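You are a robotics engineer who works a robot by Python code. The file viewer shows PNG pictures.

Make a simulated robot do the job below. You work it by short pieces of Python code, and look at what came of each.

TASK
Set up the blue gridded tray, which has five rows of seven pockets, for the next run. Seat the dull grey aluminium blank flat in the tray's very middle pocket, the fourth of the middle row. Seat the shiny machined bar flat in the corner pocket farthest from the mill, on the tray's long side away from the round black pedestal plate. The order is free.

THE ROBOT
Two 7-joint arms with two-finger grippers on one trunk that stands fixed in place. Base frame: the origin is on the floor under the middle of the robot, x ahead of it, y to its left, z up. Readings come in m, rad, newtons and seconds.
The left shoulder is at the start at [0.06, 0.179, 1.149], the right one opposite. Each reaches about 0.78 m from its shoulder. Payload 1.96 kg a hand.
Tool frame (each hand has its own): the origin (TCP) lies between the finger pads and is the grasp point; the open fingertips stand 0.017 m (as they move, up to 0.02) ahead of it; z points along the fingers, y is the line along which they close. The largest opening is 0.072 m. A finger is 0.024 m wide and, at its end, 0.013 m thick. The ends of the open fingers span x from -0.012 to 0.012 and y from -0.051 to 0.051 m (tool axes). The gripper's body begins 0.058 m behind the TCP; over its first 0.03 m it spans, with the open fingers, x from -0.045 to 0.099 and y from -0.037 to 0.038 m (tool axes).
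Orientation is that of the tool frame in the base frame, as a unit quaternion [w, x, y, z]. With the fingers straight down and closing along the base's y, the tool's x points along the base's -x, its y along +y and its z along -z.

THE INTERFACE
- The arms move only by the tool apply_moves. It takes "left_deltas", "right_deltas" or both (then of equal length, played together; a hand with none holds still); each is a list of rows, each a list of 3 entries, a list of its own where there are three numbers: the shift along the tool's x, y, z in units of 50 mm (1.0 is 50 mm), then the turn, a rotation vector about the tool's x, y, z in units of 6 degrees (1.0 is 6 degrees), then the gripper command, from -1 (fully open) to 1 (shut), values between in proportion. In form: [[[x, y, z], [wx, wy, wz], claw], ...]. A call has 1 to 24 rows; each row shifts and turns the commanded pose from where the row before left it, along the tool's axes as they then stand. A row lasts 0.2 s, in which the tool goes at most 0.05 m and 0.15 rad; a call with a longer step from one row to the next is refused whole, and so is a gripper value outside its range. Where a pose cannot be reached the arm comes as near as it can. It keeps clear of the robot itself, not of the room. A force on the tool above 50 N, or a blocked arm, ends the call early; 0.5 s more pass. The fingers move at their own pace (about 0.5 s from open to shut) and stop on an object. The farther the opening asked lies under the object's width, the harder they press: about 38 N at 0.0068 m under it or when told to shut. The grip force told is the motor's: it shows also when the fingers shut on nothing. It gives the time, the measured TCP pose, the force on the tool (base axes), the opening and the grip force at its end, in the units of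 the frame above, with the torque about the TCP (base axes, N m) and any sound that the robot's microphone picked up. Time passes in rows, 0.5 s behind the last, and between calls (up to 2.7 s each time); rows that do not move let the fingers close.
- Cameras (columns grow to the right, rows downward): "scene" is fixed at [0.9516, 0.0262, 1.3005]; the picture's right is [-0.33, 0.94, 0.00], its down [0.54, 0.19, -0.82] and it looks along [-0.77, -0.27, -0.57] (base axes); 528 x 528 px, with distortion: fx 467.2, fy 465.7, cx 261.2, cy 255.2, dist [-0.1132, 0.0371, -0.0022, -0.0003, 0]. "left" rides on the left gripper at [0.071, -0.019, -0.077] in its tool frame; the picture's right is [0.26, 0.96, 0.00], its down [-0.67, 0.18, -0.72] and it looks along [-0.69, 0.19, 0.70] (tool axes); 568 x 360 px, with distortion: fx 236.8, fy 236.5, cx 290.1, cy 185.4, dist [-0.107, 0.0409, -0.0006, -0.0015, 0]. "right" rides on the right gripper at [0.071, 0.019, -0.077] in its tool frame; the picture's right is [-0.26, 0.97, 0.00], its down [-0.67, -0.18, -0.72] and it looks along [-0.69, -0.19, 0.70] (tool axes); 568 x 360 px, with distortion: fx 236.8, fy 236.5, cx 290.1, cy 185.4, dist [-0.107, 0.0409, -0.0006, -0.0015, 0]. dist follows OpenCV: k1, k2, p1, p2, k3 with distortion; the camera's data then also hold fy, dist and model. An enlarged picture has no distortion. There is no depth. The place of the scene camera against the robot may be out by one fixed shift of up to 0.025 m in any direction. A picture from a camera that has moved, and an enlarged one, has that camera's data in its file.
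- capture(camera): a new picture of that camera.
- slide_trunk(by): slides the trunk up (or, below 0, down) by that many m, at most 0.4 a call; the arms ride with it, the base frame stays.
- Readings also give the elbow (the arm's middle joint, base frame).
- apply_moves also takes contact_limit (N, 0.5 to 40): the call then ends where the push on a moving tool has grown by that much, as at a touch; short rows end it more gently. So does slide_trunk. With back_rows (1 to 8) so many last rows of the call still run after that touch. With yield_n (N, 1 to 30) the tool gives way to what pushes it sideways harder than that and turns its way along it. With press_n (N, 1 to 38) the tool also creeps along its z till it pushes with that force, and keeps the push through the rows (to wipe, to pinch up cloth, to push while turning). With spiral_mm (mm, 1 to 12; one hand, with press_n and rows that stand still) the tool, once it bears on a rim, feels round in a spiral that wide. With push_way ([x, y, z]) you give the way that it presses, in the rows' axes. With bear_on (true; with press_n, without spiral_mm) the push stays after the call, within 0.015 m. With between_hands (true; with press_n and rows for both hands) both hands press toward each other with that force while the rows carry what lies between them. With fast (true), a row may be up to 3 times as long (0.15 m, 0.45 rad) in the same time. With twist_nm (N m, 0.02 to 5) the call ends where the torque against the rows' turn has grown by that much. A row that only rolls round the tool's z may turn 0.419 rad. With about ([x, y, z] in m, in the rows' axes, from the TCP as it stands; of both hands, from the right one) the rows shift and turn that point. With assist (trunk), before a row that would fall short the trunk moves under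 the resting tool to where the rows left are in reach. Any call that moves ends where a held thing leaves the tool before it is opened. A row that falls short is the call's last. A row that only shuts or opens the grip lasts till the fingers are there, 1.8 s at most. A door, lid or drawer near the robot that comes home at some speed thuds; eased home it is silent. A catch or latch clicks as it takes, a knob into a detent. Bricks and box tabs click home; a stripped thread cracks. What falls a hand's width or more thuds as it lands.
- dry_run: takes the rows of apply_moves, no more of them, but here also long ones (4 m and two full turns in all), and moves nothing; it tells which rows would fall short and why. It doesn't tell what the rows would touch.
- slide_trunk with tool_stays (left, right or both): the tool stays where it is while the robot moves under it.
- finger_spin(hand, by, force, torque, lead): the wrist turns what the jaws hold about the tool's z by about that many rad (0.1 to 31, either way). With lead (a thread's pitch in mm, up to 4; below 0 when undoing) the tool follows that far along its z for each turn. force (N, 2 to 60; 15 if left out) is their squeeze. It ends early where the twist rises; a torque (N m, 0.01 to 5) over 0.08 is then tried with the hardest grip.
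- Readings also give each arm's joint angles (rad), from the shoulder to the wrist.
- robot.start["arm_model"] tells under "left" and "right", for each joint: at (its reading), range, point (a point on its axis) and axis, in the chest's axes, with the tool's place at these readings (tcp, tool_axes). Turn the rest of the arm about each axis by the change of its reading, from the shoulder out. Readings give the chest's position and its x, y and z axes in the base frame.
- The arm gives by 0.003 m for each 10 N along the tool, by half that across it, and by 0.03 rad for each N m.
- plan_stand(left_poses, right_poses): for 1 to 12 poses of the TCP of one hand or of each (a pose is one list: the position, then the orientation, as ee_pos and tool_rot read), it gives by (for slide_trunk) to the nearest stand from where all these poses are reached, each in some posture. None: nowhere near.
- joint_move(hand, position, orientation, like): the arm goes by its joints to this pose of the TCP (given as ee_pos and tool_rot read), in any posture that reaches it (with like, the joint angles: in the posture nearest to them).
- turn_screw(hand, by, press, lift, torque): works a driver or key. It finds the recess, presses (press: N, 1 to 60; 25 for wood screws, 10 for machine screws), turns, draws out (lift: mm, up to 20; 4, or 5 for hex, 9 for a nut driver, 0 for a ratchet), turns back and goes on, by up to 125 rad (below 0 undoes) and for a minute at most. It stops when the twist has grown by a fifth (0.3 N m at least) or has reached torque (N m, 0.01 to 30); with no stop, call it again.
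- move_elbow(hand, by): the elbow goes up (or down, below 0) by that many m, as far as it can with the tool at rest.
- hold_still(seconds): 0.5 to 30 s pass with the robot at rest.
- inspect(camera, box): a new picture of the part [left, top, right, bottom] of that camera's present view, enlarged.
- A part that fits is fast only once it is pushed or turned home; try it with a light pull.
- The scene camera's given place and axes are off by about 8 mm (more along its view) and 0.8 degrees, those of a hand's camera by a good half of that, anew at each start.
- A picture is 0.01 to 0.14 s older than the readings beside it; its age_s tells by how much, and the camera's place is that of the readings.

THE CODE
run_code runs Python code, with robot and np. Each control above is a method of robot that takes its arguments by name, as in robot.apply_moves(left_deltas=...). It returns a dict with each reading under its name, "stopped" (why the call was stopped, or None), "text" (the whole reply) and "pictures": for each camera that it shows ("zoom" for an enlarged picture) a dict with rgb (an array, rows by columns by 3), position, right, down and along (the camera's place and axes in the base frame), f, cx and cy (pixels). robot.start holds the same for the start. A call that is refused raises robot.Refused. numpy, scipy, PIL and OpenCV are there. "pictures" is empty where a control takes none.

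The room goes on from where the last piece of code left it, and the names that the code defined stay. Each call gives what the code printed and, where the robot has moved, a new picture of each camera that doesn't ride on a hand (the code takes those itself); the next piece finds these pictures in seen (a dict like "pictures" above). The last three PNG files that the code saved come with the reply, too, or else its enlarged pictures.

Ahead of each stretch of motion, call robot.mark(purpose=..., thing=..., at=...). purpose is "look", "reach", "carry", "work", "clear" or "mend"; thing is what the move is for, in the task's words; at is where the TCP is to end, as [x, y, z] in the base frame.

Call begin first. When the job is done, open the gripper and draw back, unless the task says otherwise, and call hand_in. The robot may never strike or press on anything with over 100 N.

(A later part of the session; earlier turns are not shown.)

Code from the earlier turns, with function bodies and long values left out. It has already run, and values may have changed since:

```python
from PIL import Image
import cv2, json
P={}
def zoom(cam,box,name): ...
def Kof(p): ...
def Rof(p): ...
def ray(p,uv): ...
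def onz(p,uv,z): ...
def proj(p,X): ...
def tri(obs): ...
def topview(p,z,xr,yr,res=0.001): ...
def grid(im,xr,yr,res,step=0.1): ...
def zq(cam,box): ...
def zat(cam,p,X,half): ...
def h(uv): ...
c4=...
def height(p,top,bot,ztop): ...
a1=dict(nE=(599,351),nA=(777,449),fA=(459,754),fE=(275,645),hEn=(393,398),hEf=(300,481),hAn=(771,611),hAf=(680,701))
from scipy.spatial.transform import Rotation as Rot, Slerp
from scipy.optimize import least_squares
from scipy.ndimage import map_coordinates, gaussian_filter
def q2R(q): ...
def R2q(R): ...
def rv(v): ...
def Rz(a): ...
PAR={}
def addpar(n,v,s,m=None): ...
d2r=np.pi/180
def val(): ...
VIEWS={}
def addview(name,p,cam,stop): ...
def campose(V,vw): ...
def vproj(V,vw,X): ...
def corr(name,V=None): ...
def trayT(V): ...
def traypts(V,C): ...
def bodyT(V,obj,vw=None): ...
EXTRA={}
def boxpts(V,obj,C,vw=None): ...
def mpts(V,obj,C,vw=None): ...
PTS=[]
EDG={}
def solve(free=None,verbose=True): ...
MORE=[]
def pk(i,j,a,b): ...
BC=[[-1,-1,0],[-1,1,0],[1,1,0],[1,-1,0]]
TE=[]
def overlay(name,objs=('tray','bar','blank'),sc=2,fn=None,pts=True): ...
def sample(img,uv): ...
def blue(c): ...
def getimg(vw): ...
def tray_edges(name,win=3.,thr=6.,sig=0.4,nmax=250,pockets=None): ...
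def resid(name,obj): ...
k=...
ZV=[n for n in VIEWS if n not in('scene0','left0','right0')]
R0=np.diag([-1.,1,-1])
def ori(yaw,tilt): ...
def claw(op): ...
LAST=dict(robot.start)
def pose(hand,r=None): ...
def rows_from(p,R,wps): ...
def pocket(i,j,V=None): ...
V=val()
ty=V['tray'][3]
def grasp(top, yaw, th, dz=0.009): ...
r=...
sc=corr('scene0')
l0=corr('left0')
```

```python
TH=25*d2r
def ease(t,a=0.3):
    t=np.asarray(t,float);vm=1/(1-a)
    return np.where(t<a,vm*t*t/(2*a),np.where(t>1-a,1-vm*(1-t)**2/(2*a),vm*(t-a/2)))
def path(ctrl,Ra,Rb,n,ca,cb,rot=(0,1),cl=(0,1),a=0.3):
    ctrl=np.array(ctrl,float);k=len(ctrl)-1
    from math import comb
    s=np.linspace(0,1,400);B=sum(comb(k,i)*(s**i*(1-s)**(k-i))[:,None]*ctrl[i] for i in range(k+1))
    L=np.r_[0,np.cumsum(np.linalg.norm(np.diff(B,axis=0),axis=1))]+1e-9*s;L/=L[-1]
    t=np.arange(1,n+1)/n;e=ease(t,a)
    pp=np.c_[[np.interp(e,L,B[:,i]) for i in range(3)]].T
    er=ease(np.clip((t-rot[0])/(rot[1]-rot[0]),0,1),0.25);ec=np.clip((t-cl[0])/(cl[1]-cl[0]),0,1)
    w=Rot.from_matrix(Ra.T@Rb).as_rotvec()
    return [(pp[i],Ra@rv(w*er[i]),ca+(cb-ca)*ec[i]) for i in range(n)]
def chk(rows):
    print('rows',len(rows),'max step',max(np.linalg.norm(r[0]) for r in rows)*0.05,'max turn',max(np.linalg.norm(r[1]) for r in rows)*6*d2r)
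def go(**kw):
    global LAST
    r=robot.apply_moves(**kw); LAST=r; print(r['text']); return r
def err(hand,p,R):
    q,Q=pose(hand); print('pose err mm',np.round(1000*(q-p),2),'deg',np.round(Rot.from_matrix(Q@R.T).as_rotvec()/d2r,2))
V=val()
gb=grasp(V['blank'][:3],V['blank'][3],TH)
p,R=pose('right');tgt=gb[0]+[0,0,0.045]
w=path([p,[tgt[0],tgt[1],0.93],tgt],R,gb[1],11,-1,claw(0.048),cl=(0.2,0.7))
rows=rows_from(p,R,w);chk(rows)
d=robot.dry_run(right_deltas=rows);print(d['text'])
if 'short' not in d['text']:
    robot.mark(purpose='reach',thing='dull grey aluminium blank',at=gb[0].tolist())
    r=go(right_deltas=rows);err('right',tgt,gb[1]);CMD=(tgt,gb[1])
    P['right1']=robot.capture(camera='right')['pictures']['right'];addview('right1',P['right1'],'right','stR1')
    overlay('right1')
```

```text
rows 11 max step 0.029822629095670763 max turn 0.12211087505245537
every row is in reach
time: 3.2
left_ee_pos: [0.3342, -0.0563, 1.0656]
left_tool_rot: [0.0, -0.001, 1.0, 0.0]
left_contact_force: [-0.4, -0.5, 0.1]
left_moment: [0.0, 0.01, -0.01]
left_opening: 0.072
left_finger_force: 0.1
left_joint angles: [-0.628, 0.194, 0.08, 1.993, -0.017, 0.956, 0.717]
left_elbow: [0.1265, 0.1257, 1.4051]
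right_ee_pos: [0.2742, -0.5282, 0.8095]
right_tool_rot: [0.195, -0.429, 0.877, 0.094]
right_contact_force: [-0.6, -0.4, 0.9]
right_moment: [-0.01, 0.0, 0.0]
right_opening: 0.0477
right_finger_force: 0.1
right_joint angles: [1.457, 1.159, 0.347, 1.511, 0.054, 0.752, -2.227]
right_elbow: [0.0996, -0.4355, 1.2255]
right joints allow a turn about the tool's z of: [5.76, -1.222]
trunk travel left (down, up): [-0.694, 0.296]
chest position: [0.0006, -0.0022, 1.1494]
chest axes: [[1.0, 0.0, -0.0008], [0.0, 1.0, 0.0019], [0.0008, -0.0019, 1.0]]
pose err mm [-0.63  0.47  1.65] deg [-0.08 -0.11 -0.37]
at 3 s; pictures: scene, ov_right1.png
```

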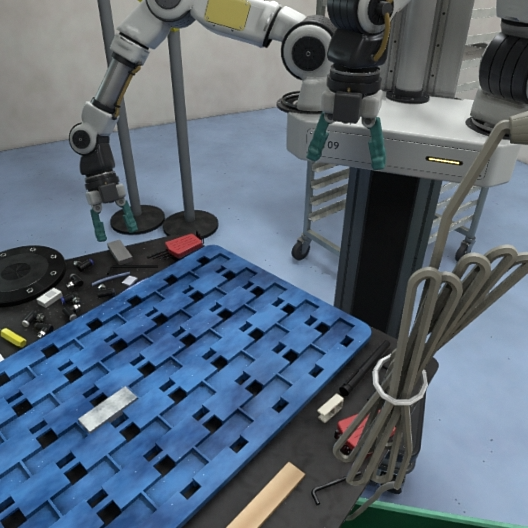

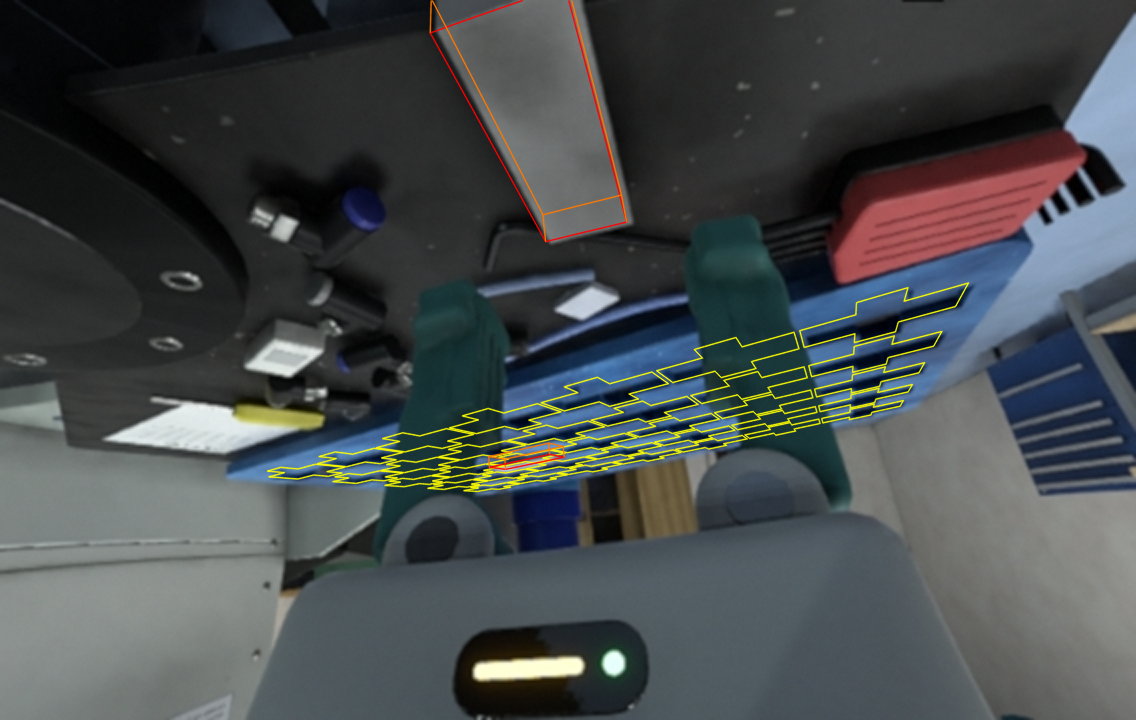

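```python
def green(c): return (c[...,1]>c[...,0]*1.35+3)&(c[...,1]>c[...,2]*0.9)
def box_edges(name,obj,win=3.,thr=5.,sig=0.6,bottom=True,inner=True,ns=14,which=None):
    V=val();vw=VIEWS[name];img=getimg(vw);H,W=img.shape[:2]
    t,R=campose(V,vw);tb,Rb,dm=bodyT(V,obj,vw);cl=Rb.T@(t-tb)
    vis={(0,1):cl[0]>dm[0]/2,(0,-1):cl[0]<-dm[0]/2,(1,1):cl[1]>dm[1]/2,(1,-1):cl[1]<-dm[1]/2}
    E=[]
    for (ax,s),vv in vis.items():
        a=np.zeros(3);b=np.zeros(3);a[ax]=b[ax]=s;a[1-ax]=-1;b[1-ax]=1
        if which is not None and (ax,s) not in which: continue
        if (not vv) or inner: E.append((a,b,ns))
        if vv and bottom: E.append((a+[0,0,1],b+[0,0,1],ns))
    if bottom:
        for su in (1,-1):
            for sv in (1,-1):
                if vis[(0,su)]!=vis[(1,sv)]: E.append((np.array([su,sv,0.15]),np.array([su,sv,0.85]),3))
    C=[];D=[]
    for a,b,m in E:
        for s in np.linspace(0.08,0.92,m): C.append(a+(b-a)*s);D.append(a+(b-a)*(s+0.01))
    C=np.array(C);uv=vproj(V,vw,boxpts(V,obj,C,vw));d=vproj(V,vw,boxpts(V,obj,D,vw))-uv
    n=np.c_[-d[:,1],d[:,0]];n/=np.linalg.norm(n,axis=1)[:,None]
    ok=np.isfinite(uv).all(1)&(uv[:,0]>6)&(uv[:,0]<W-6)&(uv[:,1]>6)&(uv[:,1]<H-6)
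    C,uv,n=C[ok],uv[ok],n[ok]
    if len(C)==0: EDG.pop((name,obj),None); return 0
    ss=np.arange(-win-2,win+2.01,0.25);tn=np.c_[-n[:,1],n[:,0]]
    pr=sum(sample(img,uv[:,None]+ss[None,:,None]*n[:,None]+k*tn[:,None]) for k in (-2,-1,0,1,2))/5
    gr=np.linalg.norm(pr[:,4:]-pr[:,:-4],axis=-1)/1.7;sm=ss[2:-2]
    k=np.argmax(np.where(np.abs(sm)<=win,gr,-1e9),1);ii=np.arange(len(k))
    gm=gr[ii,k];a=gr[ii,k-2];b=gr[ii,k+2];off=sm[k]+0.25*(a-b)/(a-2*gm+b-1e-9)
    e=uv+off[:,None]*n
    ok=(gm>thr)&(gm>=a)&(gm>=b)&(np.abs(sm[k])<win)&~green(sample(img,e+3*n))&~green(sample(img,e-3*n))
    C,e,n=C[ok],e[ok],n[ok]
    if len(C)==0: EDG.pop((name,obj),None); return 0
    EDG[(name,obj)]=(C,e,n,sig,min(1,np.sqrt(20/len(C))));return len(C)
def addzoom(n,cam,box,stop):
    P[n]=zq(cam,box);addview(n,P[n],cam,stop)
addzoom('r1a','right',[190,0,350,130],'stR1')
addzoom('r1b','right',[390,110,530,220],'stR1')
addzoom('r1c','right',[110,190,230,260],'stR1')
for win in (6,3):
    box_edges('right1','blank',win=win,sig=win/5);solve(verbose=False)
EDG.pop(('right1','blank'))
for win in (4,2.5):
    for n in ['r1a','zrblank','zblank']: box_edges(n,'blank',win=win)
    for n in ['r1b','r1c']: tray_edges(n,win=win,thr=4)
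    for n in ['zbar','sC5','zlbar']: box_edges(n,'bar',win=win,bottom=False)
    PTS[:]=[]
    solve(verbose=(win<3))
print({k:np.round(v[0],5) for k,v in PAR.items() if k.startswith('st')})
for k in EDG:
    if k[1]!='tray' or k[0].startswith('r1'): print(k,resid(*k))
for n in ['r1a','r1b','zblank']: overlay(n)
```

```text
scene [ 0.0038 -0.0089 -0.0032  0.0036  0.0022 -0.0021] +- [0.0027 0.0017 0.0028 0.0001 0.0025 0.0018]
left [-0.0038 -0.0042 -0.0014 -0.0045 -0.0122  0.0028] +- [0.0014 0.0018 0.0016 0.0017 0.0026 0.0026]
right [-0.0009  0.     -0.0001  0.0009  0.0052  0.0035] +- [0.001  0.0019 0.0012 0.0013 0.0027 0.0019]
tray [ 0.5578 -0.2755  0.7575 -0.3907] +- [0.0011 0.0014 0.0021 0.0031]
dims [0.0822 0.0316 0.0853 0.0744 0.0237 0.0331 0.0077] +- [0.0002 0.0001 0.0003 0.0002 0.0001 0.0001 0.0017]
bar [0.0856 0.0003 0.0015] +- [0.0003 0.0001 0.0019]
bardim [0.0801 0.0297 0.0121] +- [0.0003 0.0001 0.0017]
blank [ 0.2731 -0.529   0.75    0.91  ] +- [0.0007 0.0011 0.0021 0.0034]
blankdim [0.0803 0.0297 0.012 ] +- [0.0003 0.0001 0.0002]
{'stL0': array([-0.    , -0.    , -0.    , -0.0004, -0.001 ,  0.0002]), 'stR0': array([-0.    ,  0.0001, -0.0001, -0.0003,  0.0003, -0.0003]), 'stR1': array([ 0.    , -0.0001,  0.0001,  0.0004,  0.0001,  0.0006])}
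('r10', 'tray') (99, 0.11, 0.17)
('r11', 'tray') (224, 0.12, 0.19)
('r12', 'tray') (250, 0.04, 0.12)
('r1a', 'blank') (68, 0.04, 0.35)
('zrblank', 'blank') (89, -0.01, 0.32)
('zblank', 'blank') (90, 0.0, 0.13)
('r1b', 'tray') (104, 0.04, 0.15)
('r1c', 'tray') (59, 0.17, 0.26)
('zbar', 'bar') (56, -0.06, 0.12)
('sC5', 'bar') (56, 0.0, 0.09)
('zlbar', 'bar') (56, -0.0, 0.26)
at 3 s; pictures: ov_r1a.png, ov_r1b.png, ov_zblank.png
```

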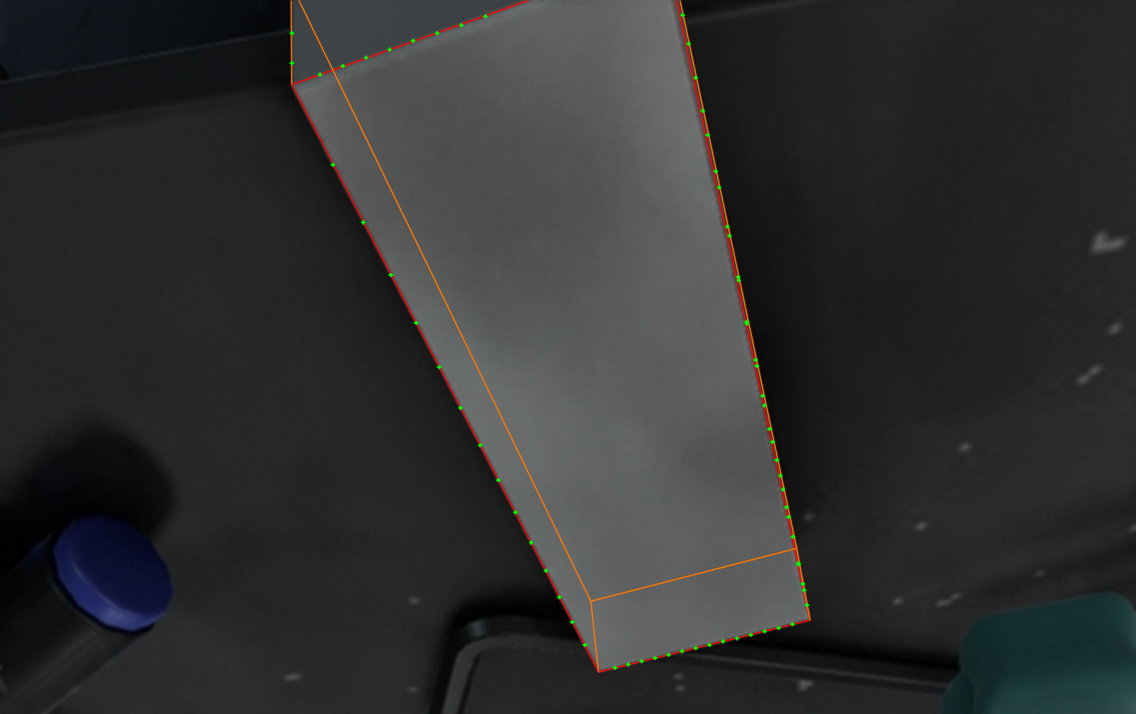

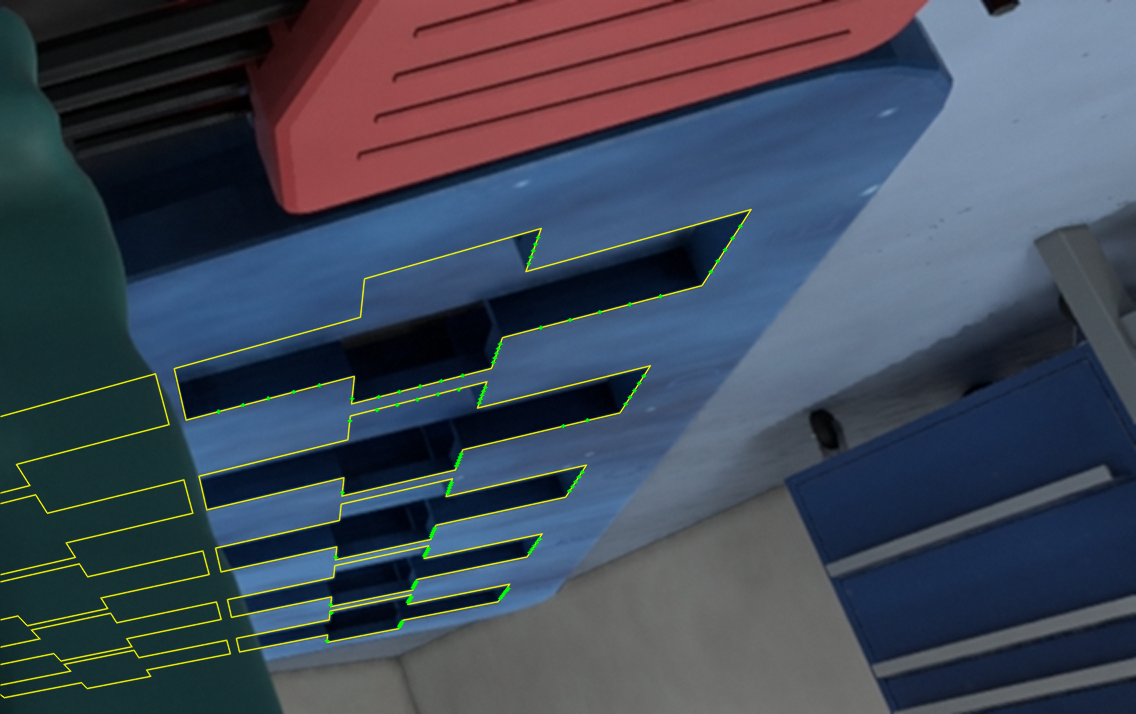

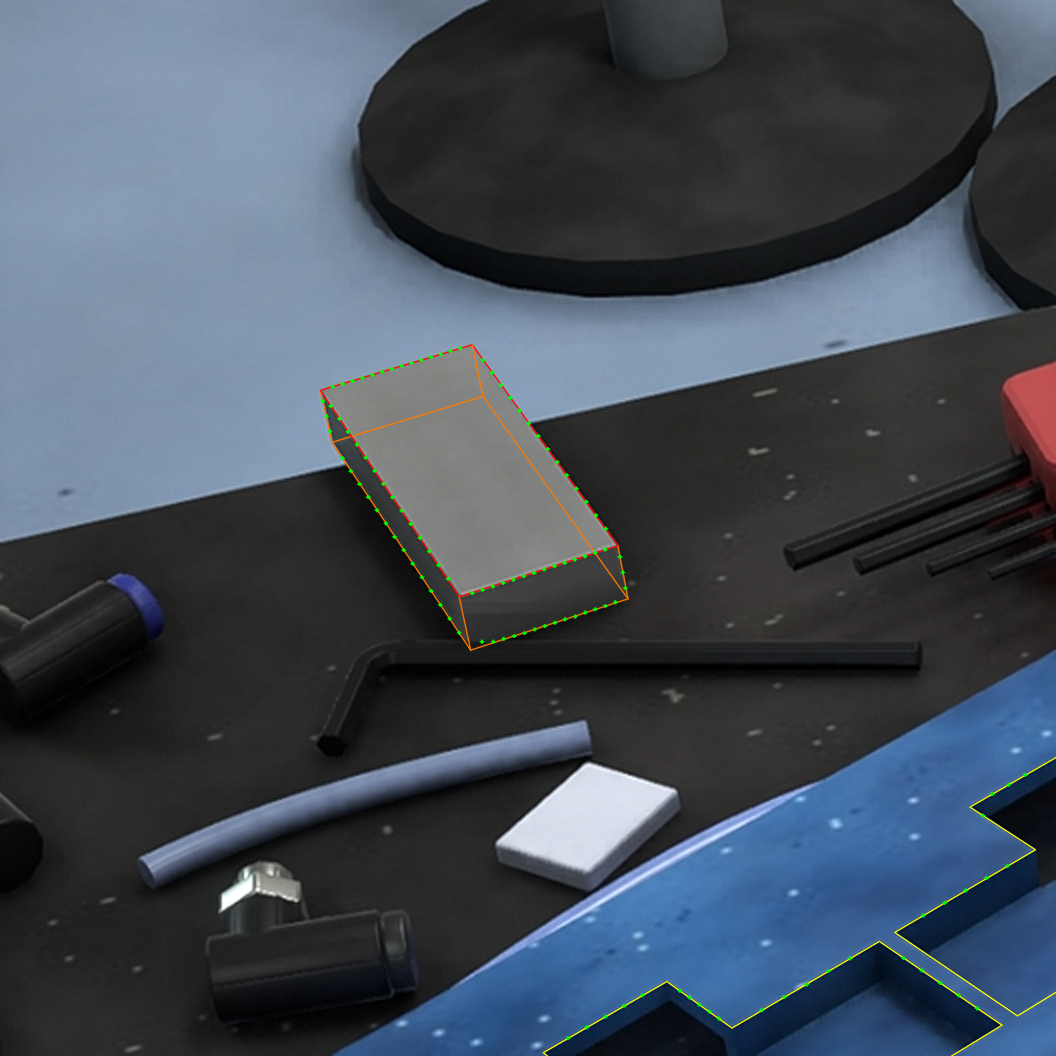

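```python
addview('sLf',P['sLf'],'scene',None);addview('sRf',P['sRf'],'scene',None);addview('rf',P['rf'],'right','stR0')
TP={'stR0':pose('right',robot.start),'stL0':pose('left',robot.start),'stR1':pose('right')}
def finger_ov(name,stop,op_half_tip,ztip,ang,fn=None,sc=2):
    V=val();vw=VIEWS[name];im=cv2.resize(np.ascontiguousarray(vw['p']['rgb']),None,fx=sc,fy=sc,interpolation=cv2.INTER_CUBIC)
    p,R=TP[stop]
    for s in (1,-1):
        ax=np.array([0,s*np.sin(ang),np.cos(ang)]);th=np.array([0,s*np.cos(ang),-np.sin(ang)]);o=np.array([0,s*op_half_tip,ztip])
        c=lambda a,b,d:o+[a*0.012,0,0]+b*0.013*th-d*0.012*ax
        for L in ([c(-1,0,0),c(1,0,0),c(1,1,0),c(-1,1,0),c(-1,0,0)],[c(-1,0,0),c(-1,0,1)],[c(1,0,0),c(1,0,1)],[c(1,1,0),c(1,1,1)],[c(-1,1,0),c(-1,1,1)]):
            uv=(vproj(V,vw,np.array(L)@R.T+p)+.5)*sc-.5
            cv2.polylines(im,[np.round(uv*16).astype(np.int32)],False,(255,255,0),1,cv2.LINE_AA,4)
    Image.fromarray(im).save(fn or 'f_'+name+'.png')
a=16*d2r
finger_ov('sLf','stL0',0.051-0.013*np.cos(a),0.017,a)
finger_ov('sRf','stR0',0.051-0.013*np.cos(a),0.017,a)
finger_ov('rf','stR0',0.051-0.013*np.cos(a),0.017,a)
```

```text
at 3 s; pictures: f_sLf.png, f_sRf.png, f_rf.png
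```

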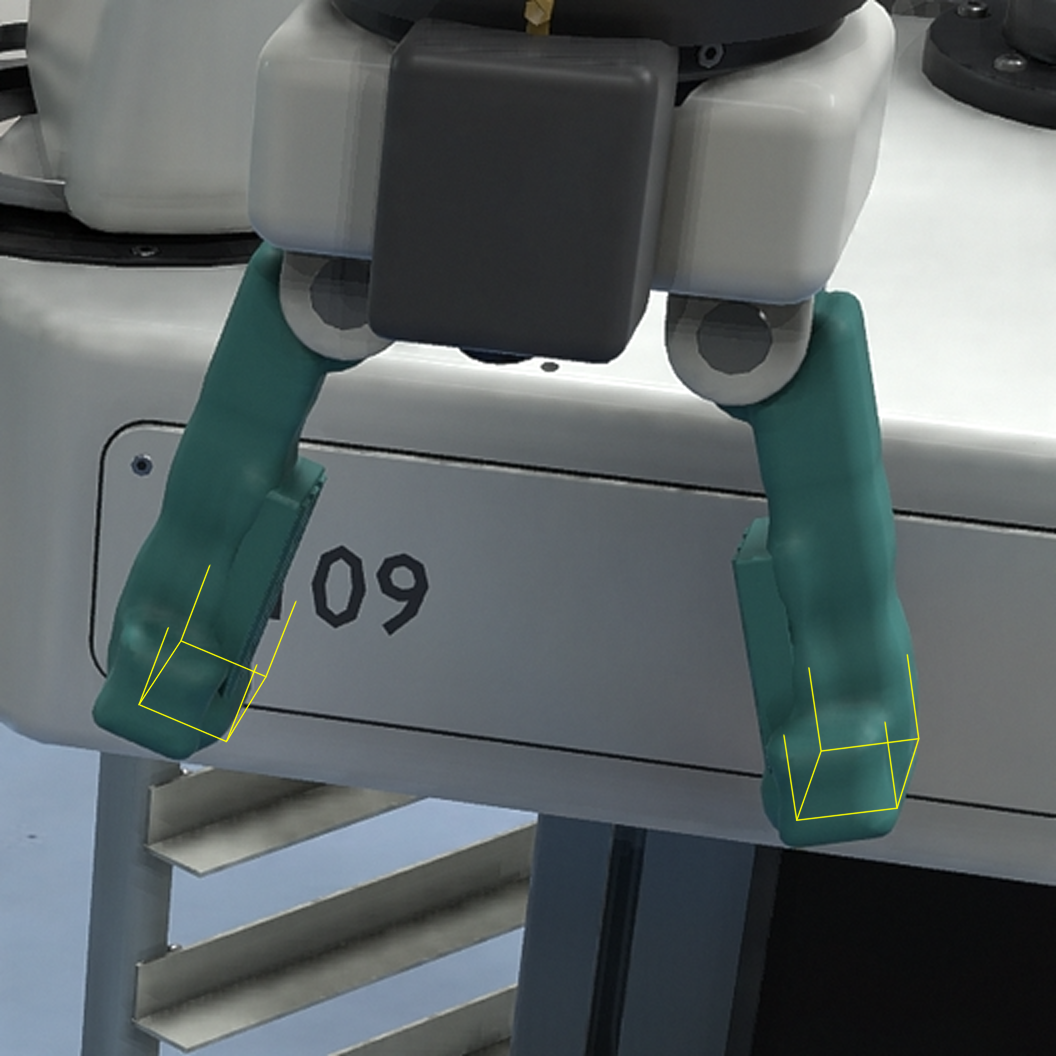

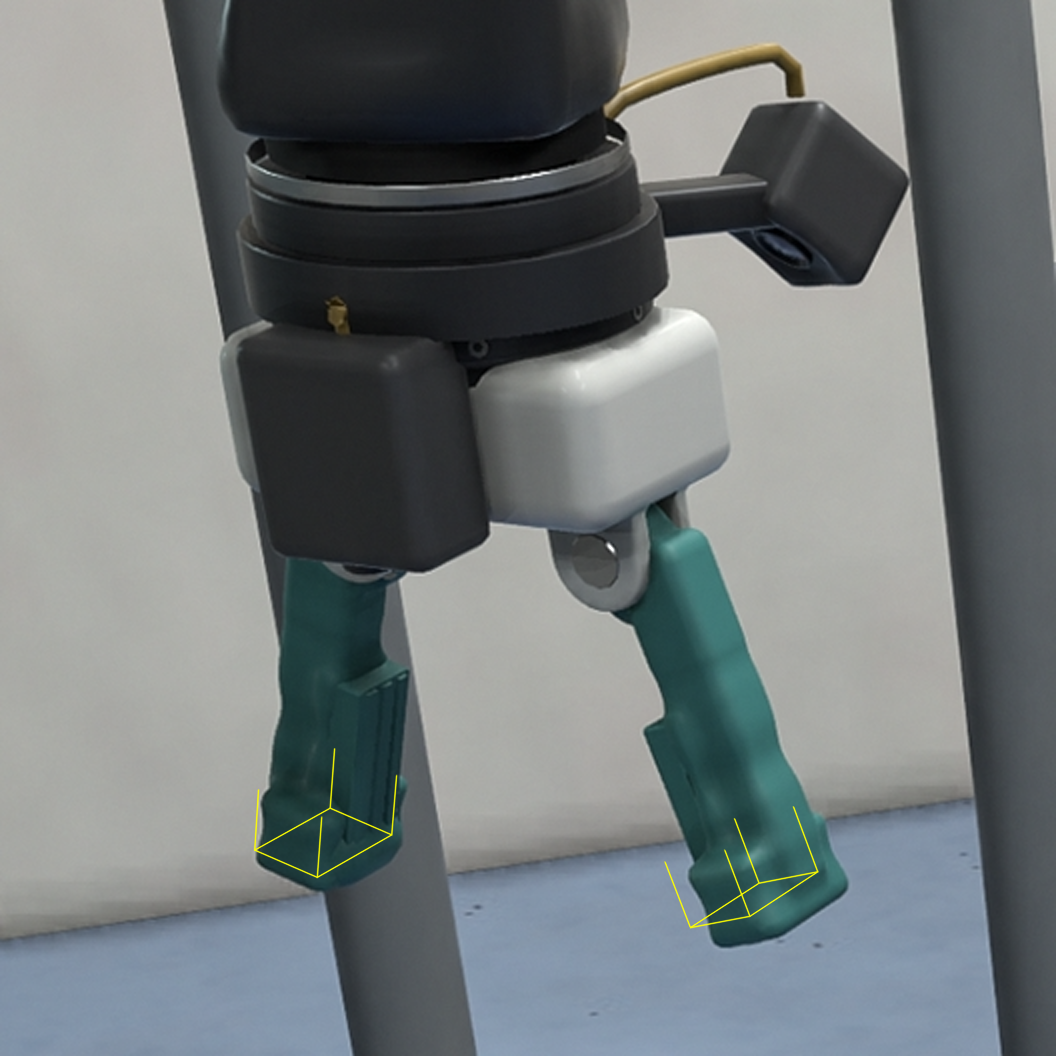

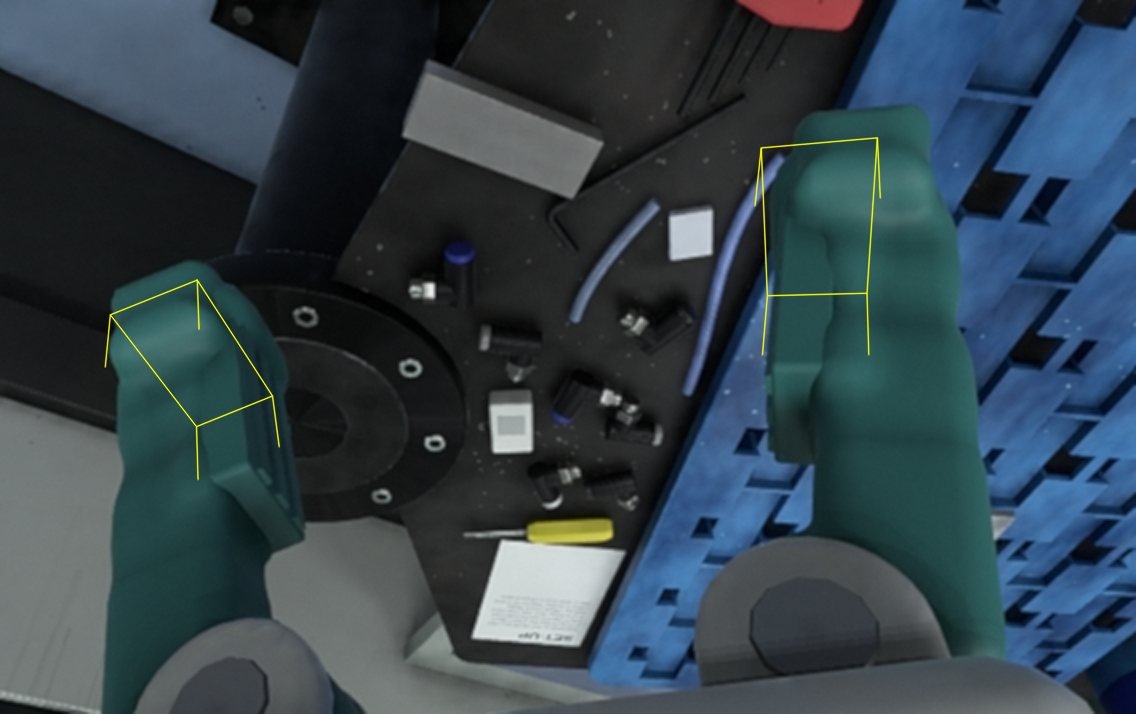

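```python
addzoom('rpin','right',[185,180,425,330],'stR1')
PAR['stL1']=[np.zeros(6),np.zeros(6),PAR['stL0'][2].copy()]
addzoom('lpin','left',[180,190,420,340],'stL1');TP['stL1']=pose('left')
addzoom('sR1','scene',[62,165,150,253],None)
for n in ['rpin','lpin','sR1']:
    a=P[n]['rgb'];Image.fromarray(a).resize((a.shape[1]*2,a.shape[0]*2),Image.BICUBIC).save(n+'.png')
```

```text
at 3 s; pictures: rpin.png, lpin.png, sR1.png
```

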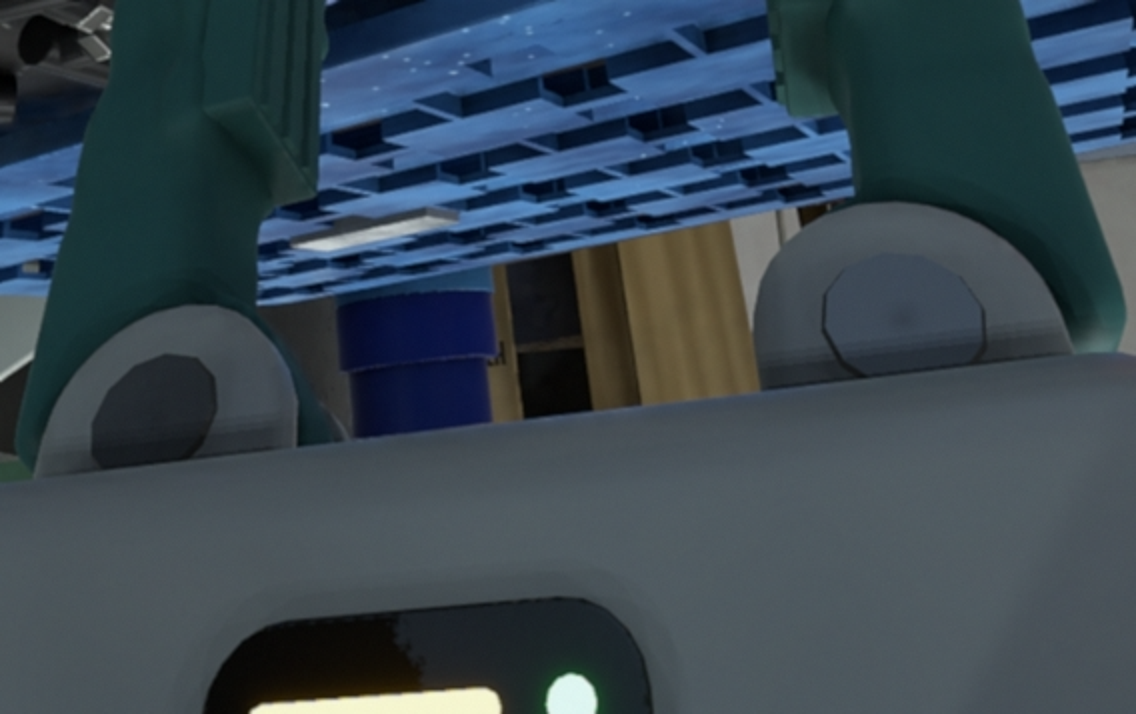

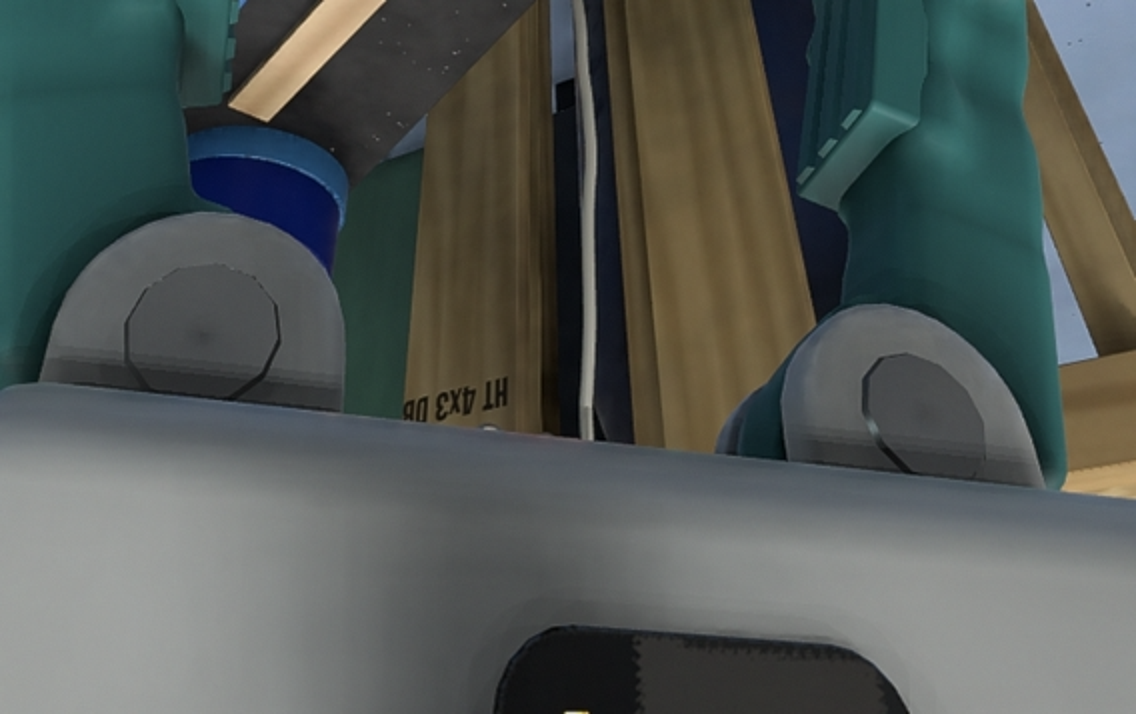

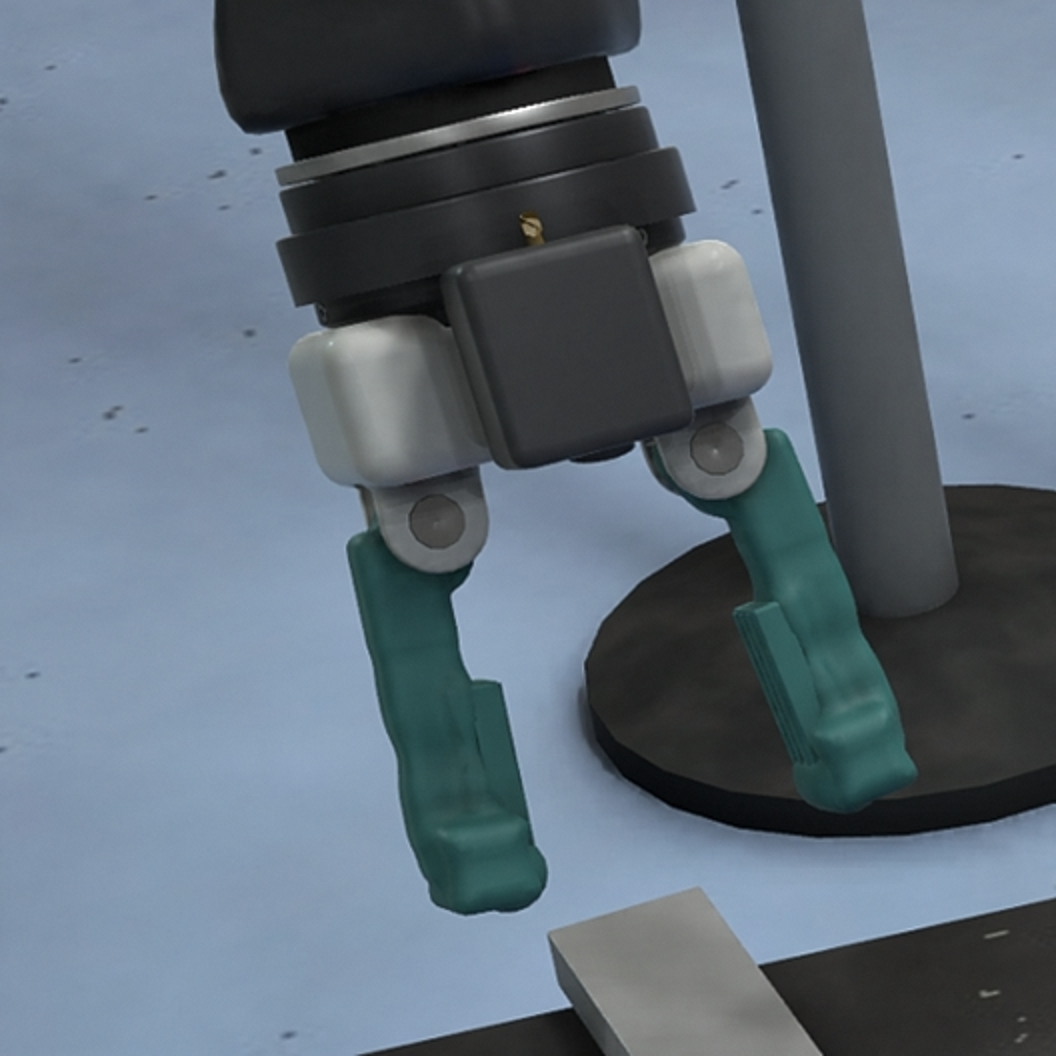

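```python
addpar('pin',[0.012,0.026,-0.051],0.005)
PIN=[('rpin','stR1',1,1,(903,319),2),('rpin','stR1',1,-1,(155,413),2),('lpin','stL1',1,-1,(204,333),2),('lpin','stL1',1,1,(924,416),2),
     ('sR1','stR1',-1,-1,(436,521),1),('sR1','stR1',-1,1,(716,447),1),('sLf','stL0',-1,1,(733,338),1.3),('sLf','stL0',-1,-1,(346,293),1.5),('sRf','stR0',-1,1,(594,560),1)]
def pinres(V):
    out=[]
    for vn,st,sx,sy,uv,sg in PIN:
        p,R=TP[st];vw=VIEWS[vn];X=p+R@(V['pin']*[sx,sy,1])
        W=V
        if vw['cam']!='scene': W=dict(V);W[vw['stop']]=np.zeros(6)
        out.append((vproj(W,vw,X)[0]-h(uv))/sg)
    return np.array(out)
MORE[:]=[pinres]
solve();print(np.round(pinres(val()),1))
print({k:np.round(v[0],5) for k,v in PAR.items() if k.startswith('st')})
finger_ov('sLf','stL0',0.051-0.013*np.cos(a0:=16*d2r),0.017,a0)
finger_ov('rf','stR0',0.051-0.013*np.cos(a0),0.017,a0)
finger_ov('sR1','stR1',0.0245,0.0195,5*d2r)
```

```text
scene [ 0.0103 -0.0081 -0.0093  0.0036 -0.003  -0.0057] +- [0.0009 0.0008 0.001  0.0001 0.0009 0.0006]
left [-0.0002 -0.0044 -0.0026 -0.0029 -0.0071 -0.0017] +- [0.0002 0.0008 0.0008 0.0017 0.0018 0.0018]
right [-0.0029  0.0003 -0.0006  0.001   0.0103  0.0001] +- [0.0002 0.0007 0.0007 0.0012 0.0015 0.0013]
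tray [ 0.5596 -0.2726  0.756  -0.3844] +- [0.0004 0.0004 0.0009 0.0011]
dims [0.0829 0.0318 0.086  0.075  0.0239 0.0334 0.0077] +- [0.0001 0.     0.0001 0.0001 0.     0.     0.0017]
bar [0.0862 0.0003 0.0015] +- [0.0001 0.0001 0.0019]
bardim [0.0807 0.0299 0.0121] +- [0.0001 0.0001 0.0017]
blank [ 0.2742 -0.5299  0.7484  0.9165] +- [0.0003 0.0003 0.0009 0.0018]
blankdim [0.081  0.03   0.0121] +- [0.0001 0.0001 0.0002]
pin [ 0.0077  0.0255 -0.0457] +- [0.0004 0.0001 0.0009]
[[-0.   0.3]
 [ 0.1  0.9]
 [ 2.4 -1. ]
 [-0.9 -0.5]
 [-2.4 -1.2]
 [ 0.1 -0.8]
 [ 1.4  0.7]
 [-1.1  0.7]
 [-0.6  0. ]]
{'stL0': array([-0.0006,  0.0004, -0.0005, -0.0019, -0.0019,  0.0001]), 'stR0': array([ 0.0001,  0.0004, -0.0002, -0.0005, -0.0001, -0.0013]), 'stR1': array([-0.0002, -0.0008,  0.0003,  0.0016,  0.0009,  0.0015]), 'stL1': array([-0.,  0., -0., -0.,  0., -0.])}
at 3 s; pictures: f_sLf.png, f_rf.png, f_sR1.png
```

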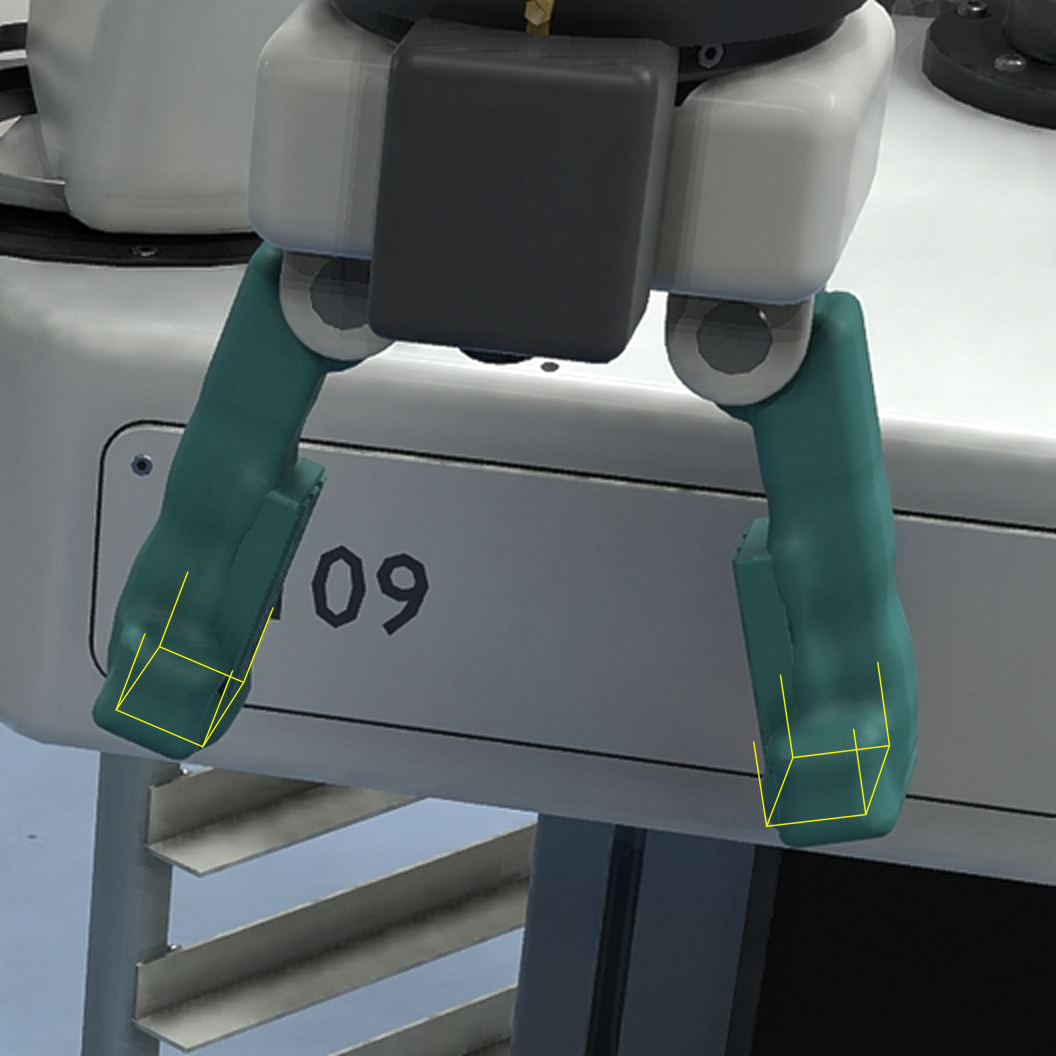

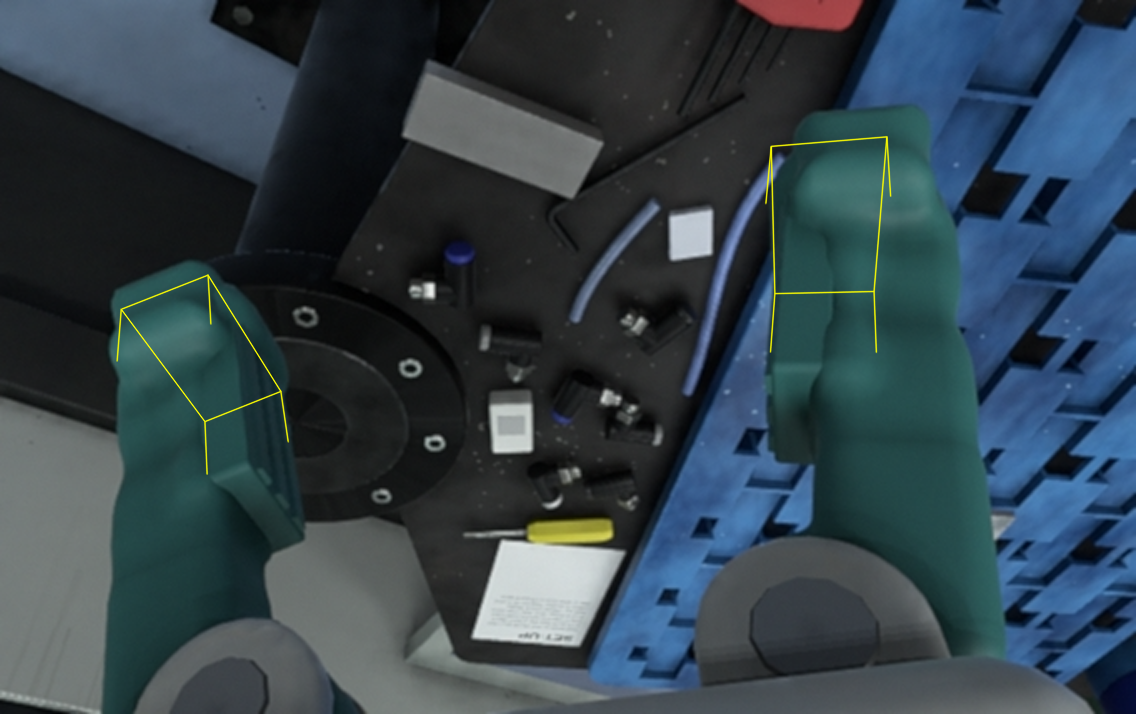

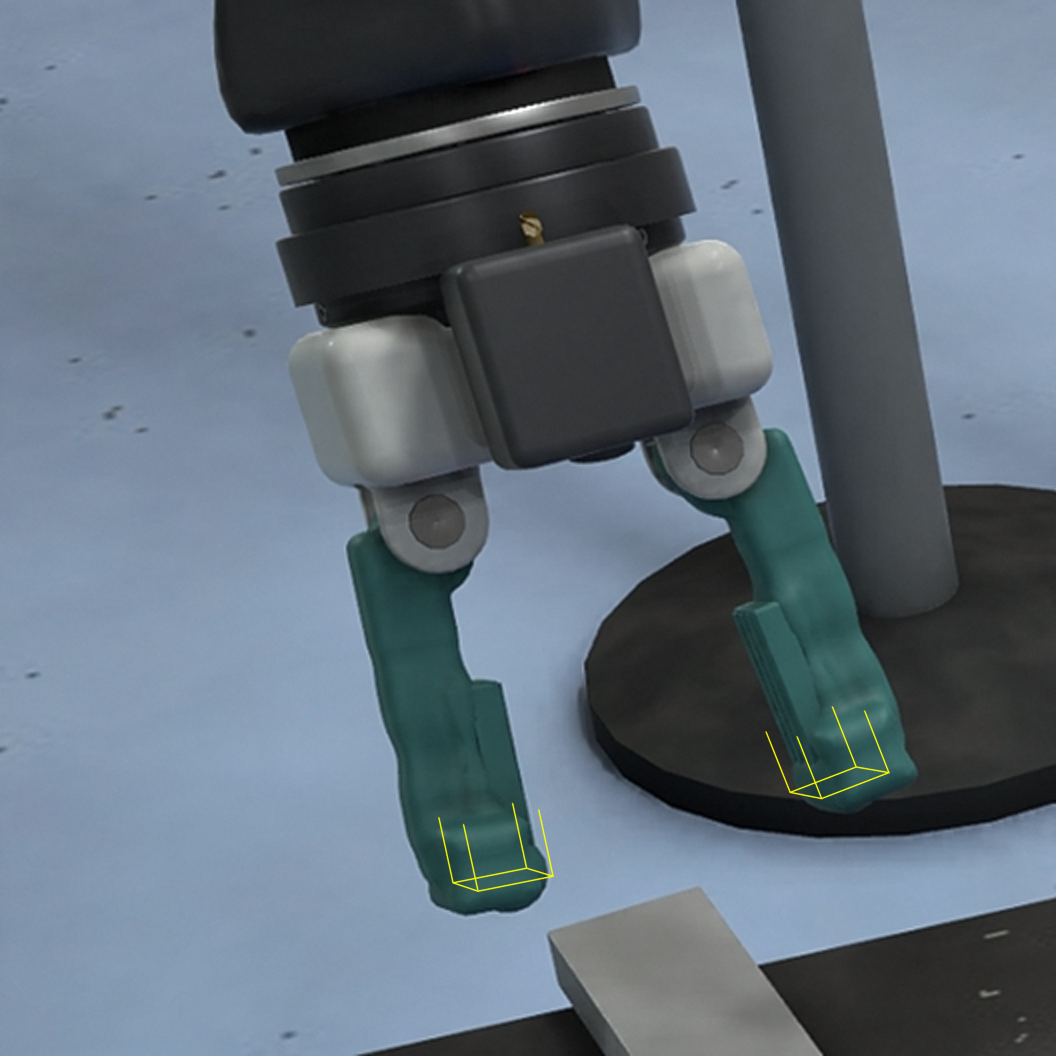

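```python
V=val()
gb=grasp(V['blank'][:3],V['blank'][3],TH,dz=0.0087)
p,R=pose('right');print(gb[0],gb[0]-p)
w=path([p,[gb[0][0],gb[0][1],p[2]-0.015],gb[0]],R,gb[1],5,claw(0.048),claw(0.042),rot=(0,0.7),cl=(0.4,1))
w+= [(gb[0],gb[1],claw(0.036)),(gb[0],gb[1],1.0)]
rows=rows_from(p,R,w);chk(rows)
robot.mark(purpose='reach',thing='dull grey aluminium blank',at=gb[0].tolist())
r=go(right_deltas=rows);err('right',*gb)
TP['stR2']=pose('right')
P['right2']=robot.capture(camera='right')['pictures']['right'];addview('right2',P['right2'],'right','stR2')
addzoom('r2a','right',[170,40,410,230],'stR2')
addzoom('sR2','scene',[72,190,160,278],None)
overlay('r2a',objs=('blank',));overlay('sR2',objs=('blank',))
```

```text
[ 0.2733 -0.5311  0.7629] [-0.0009 -0.0029 -0.0466]
rows 7 max step 0.013354560309715564 max turn 0.0028829000655326738
time: 5.5
left_ee_pos: [0.3342, -0.0562, 1.0656]
left_tool_rot: [0.0, -0.001, 1.0, 0.0]
left_contact_force: [-0.2, -0.2, 0.7]
left_mean force: [0.05, 0.25, 0.14]
left_moment: [0.0, -0.01, -0.01]
left_opening: 0.072
left_finger_force: 0.2
left_joint angles: [-0.628, 0.194, 0.08, 1.993, -0.017, 0.956, 0.717]
left_elbow: [0.1265, 0.1257, 1.4051]
right_ee_pos: [0.2723, -0.5294, 0.7632]
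right_tool_rot: [0.194, -0.434, 0.874, 0.097]
right_contact_force: [-0.2, 1.0, 0.3]
right_mean force: [-0.18, 0.24, 0.31]
right_moment: [0.0, 0.0, -0.01]
right_opening: 0.0297
right_finger_force: 38.1
right_joint angles: [1.442, 1.311, 0.33, 1.386, 0.033, 0.735, -2.258]
right_elbow: [0.1096, -0.4437, 1.1838]
right joints allow a turn about the tool's z of: [5.76, -1.222]
trunk travel left (down, up): [-0.694, 0.296]
chest position: [0.0006, -0.0022, 1.1494]
chest axes: [[1.0, 0.0, -0.0008], [0.0, 1.0, 0.0019], [0.0008, -0.0019, 1.0]]
pose err mm [-0.96  1.67  0.28] deg [0.09 0.01 0.32]
at 6 s; pictures: scene, ov_r2a.png, ov_sR2.png
```

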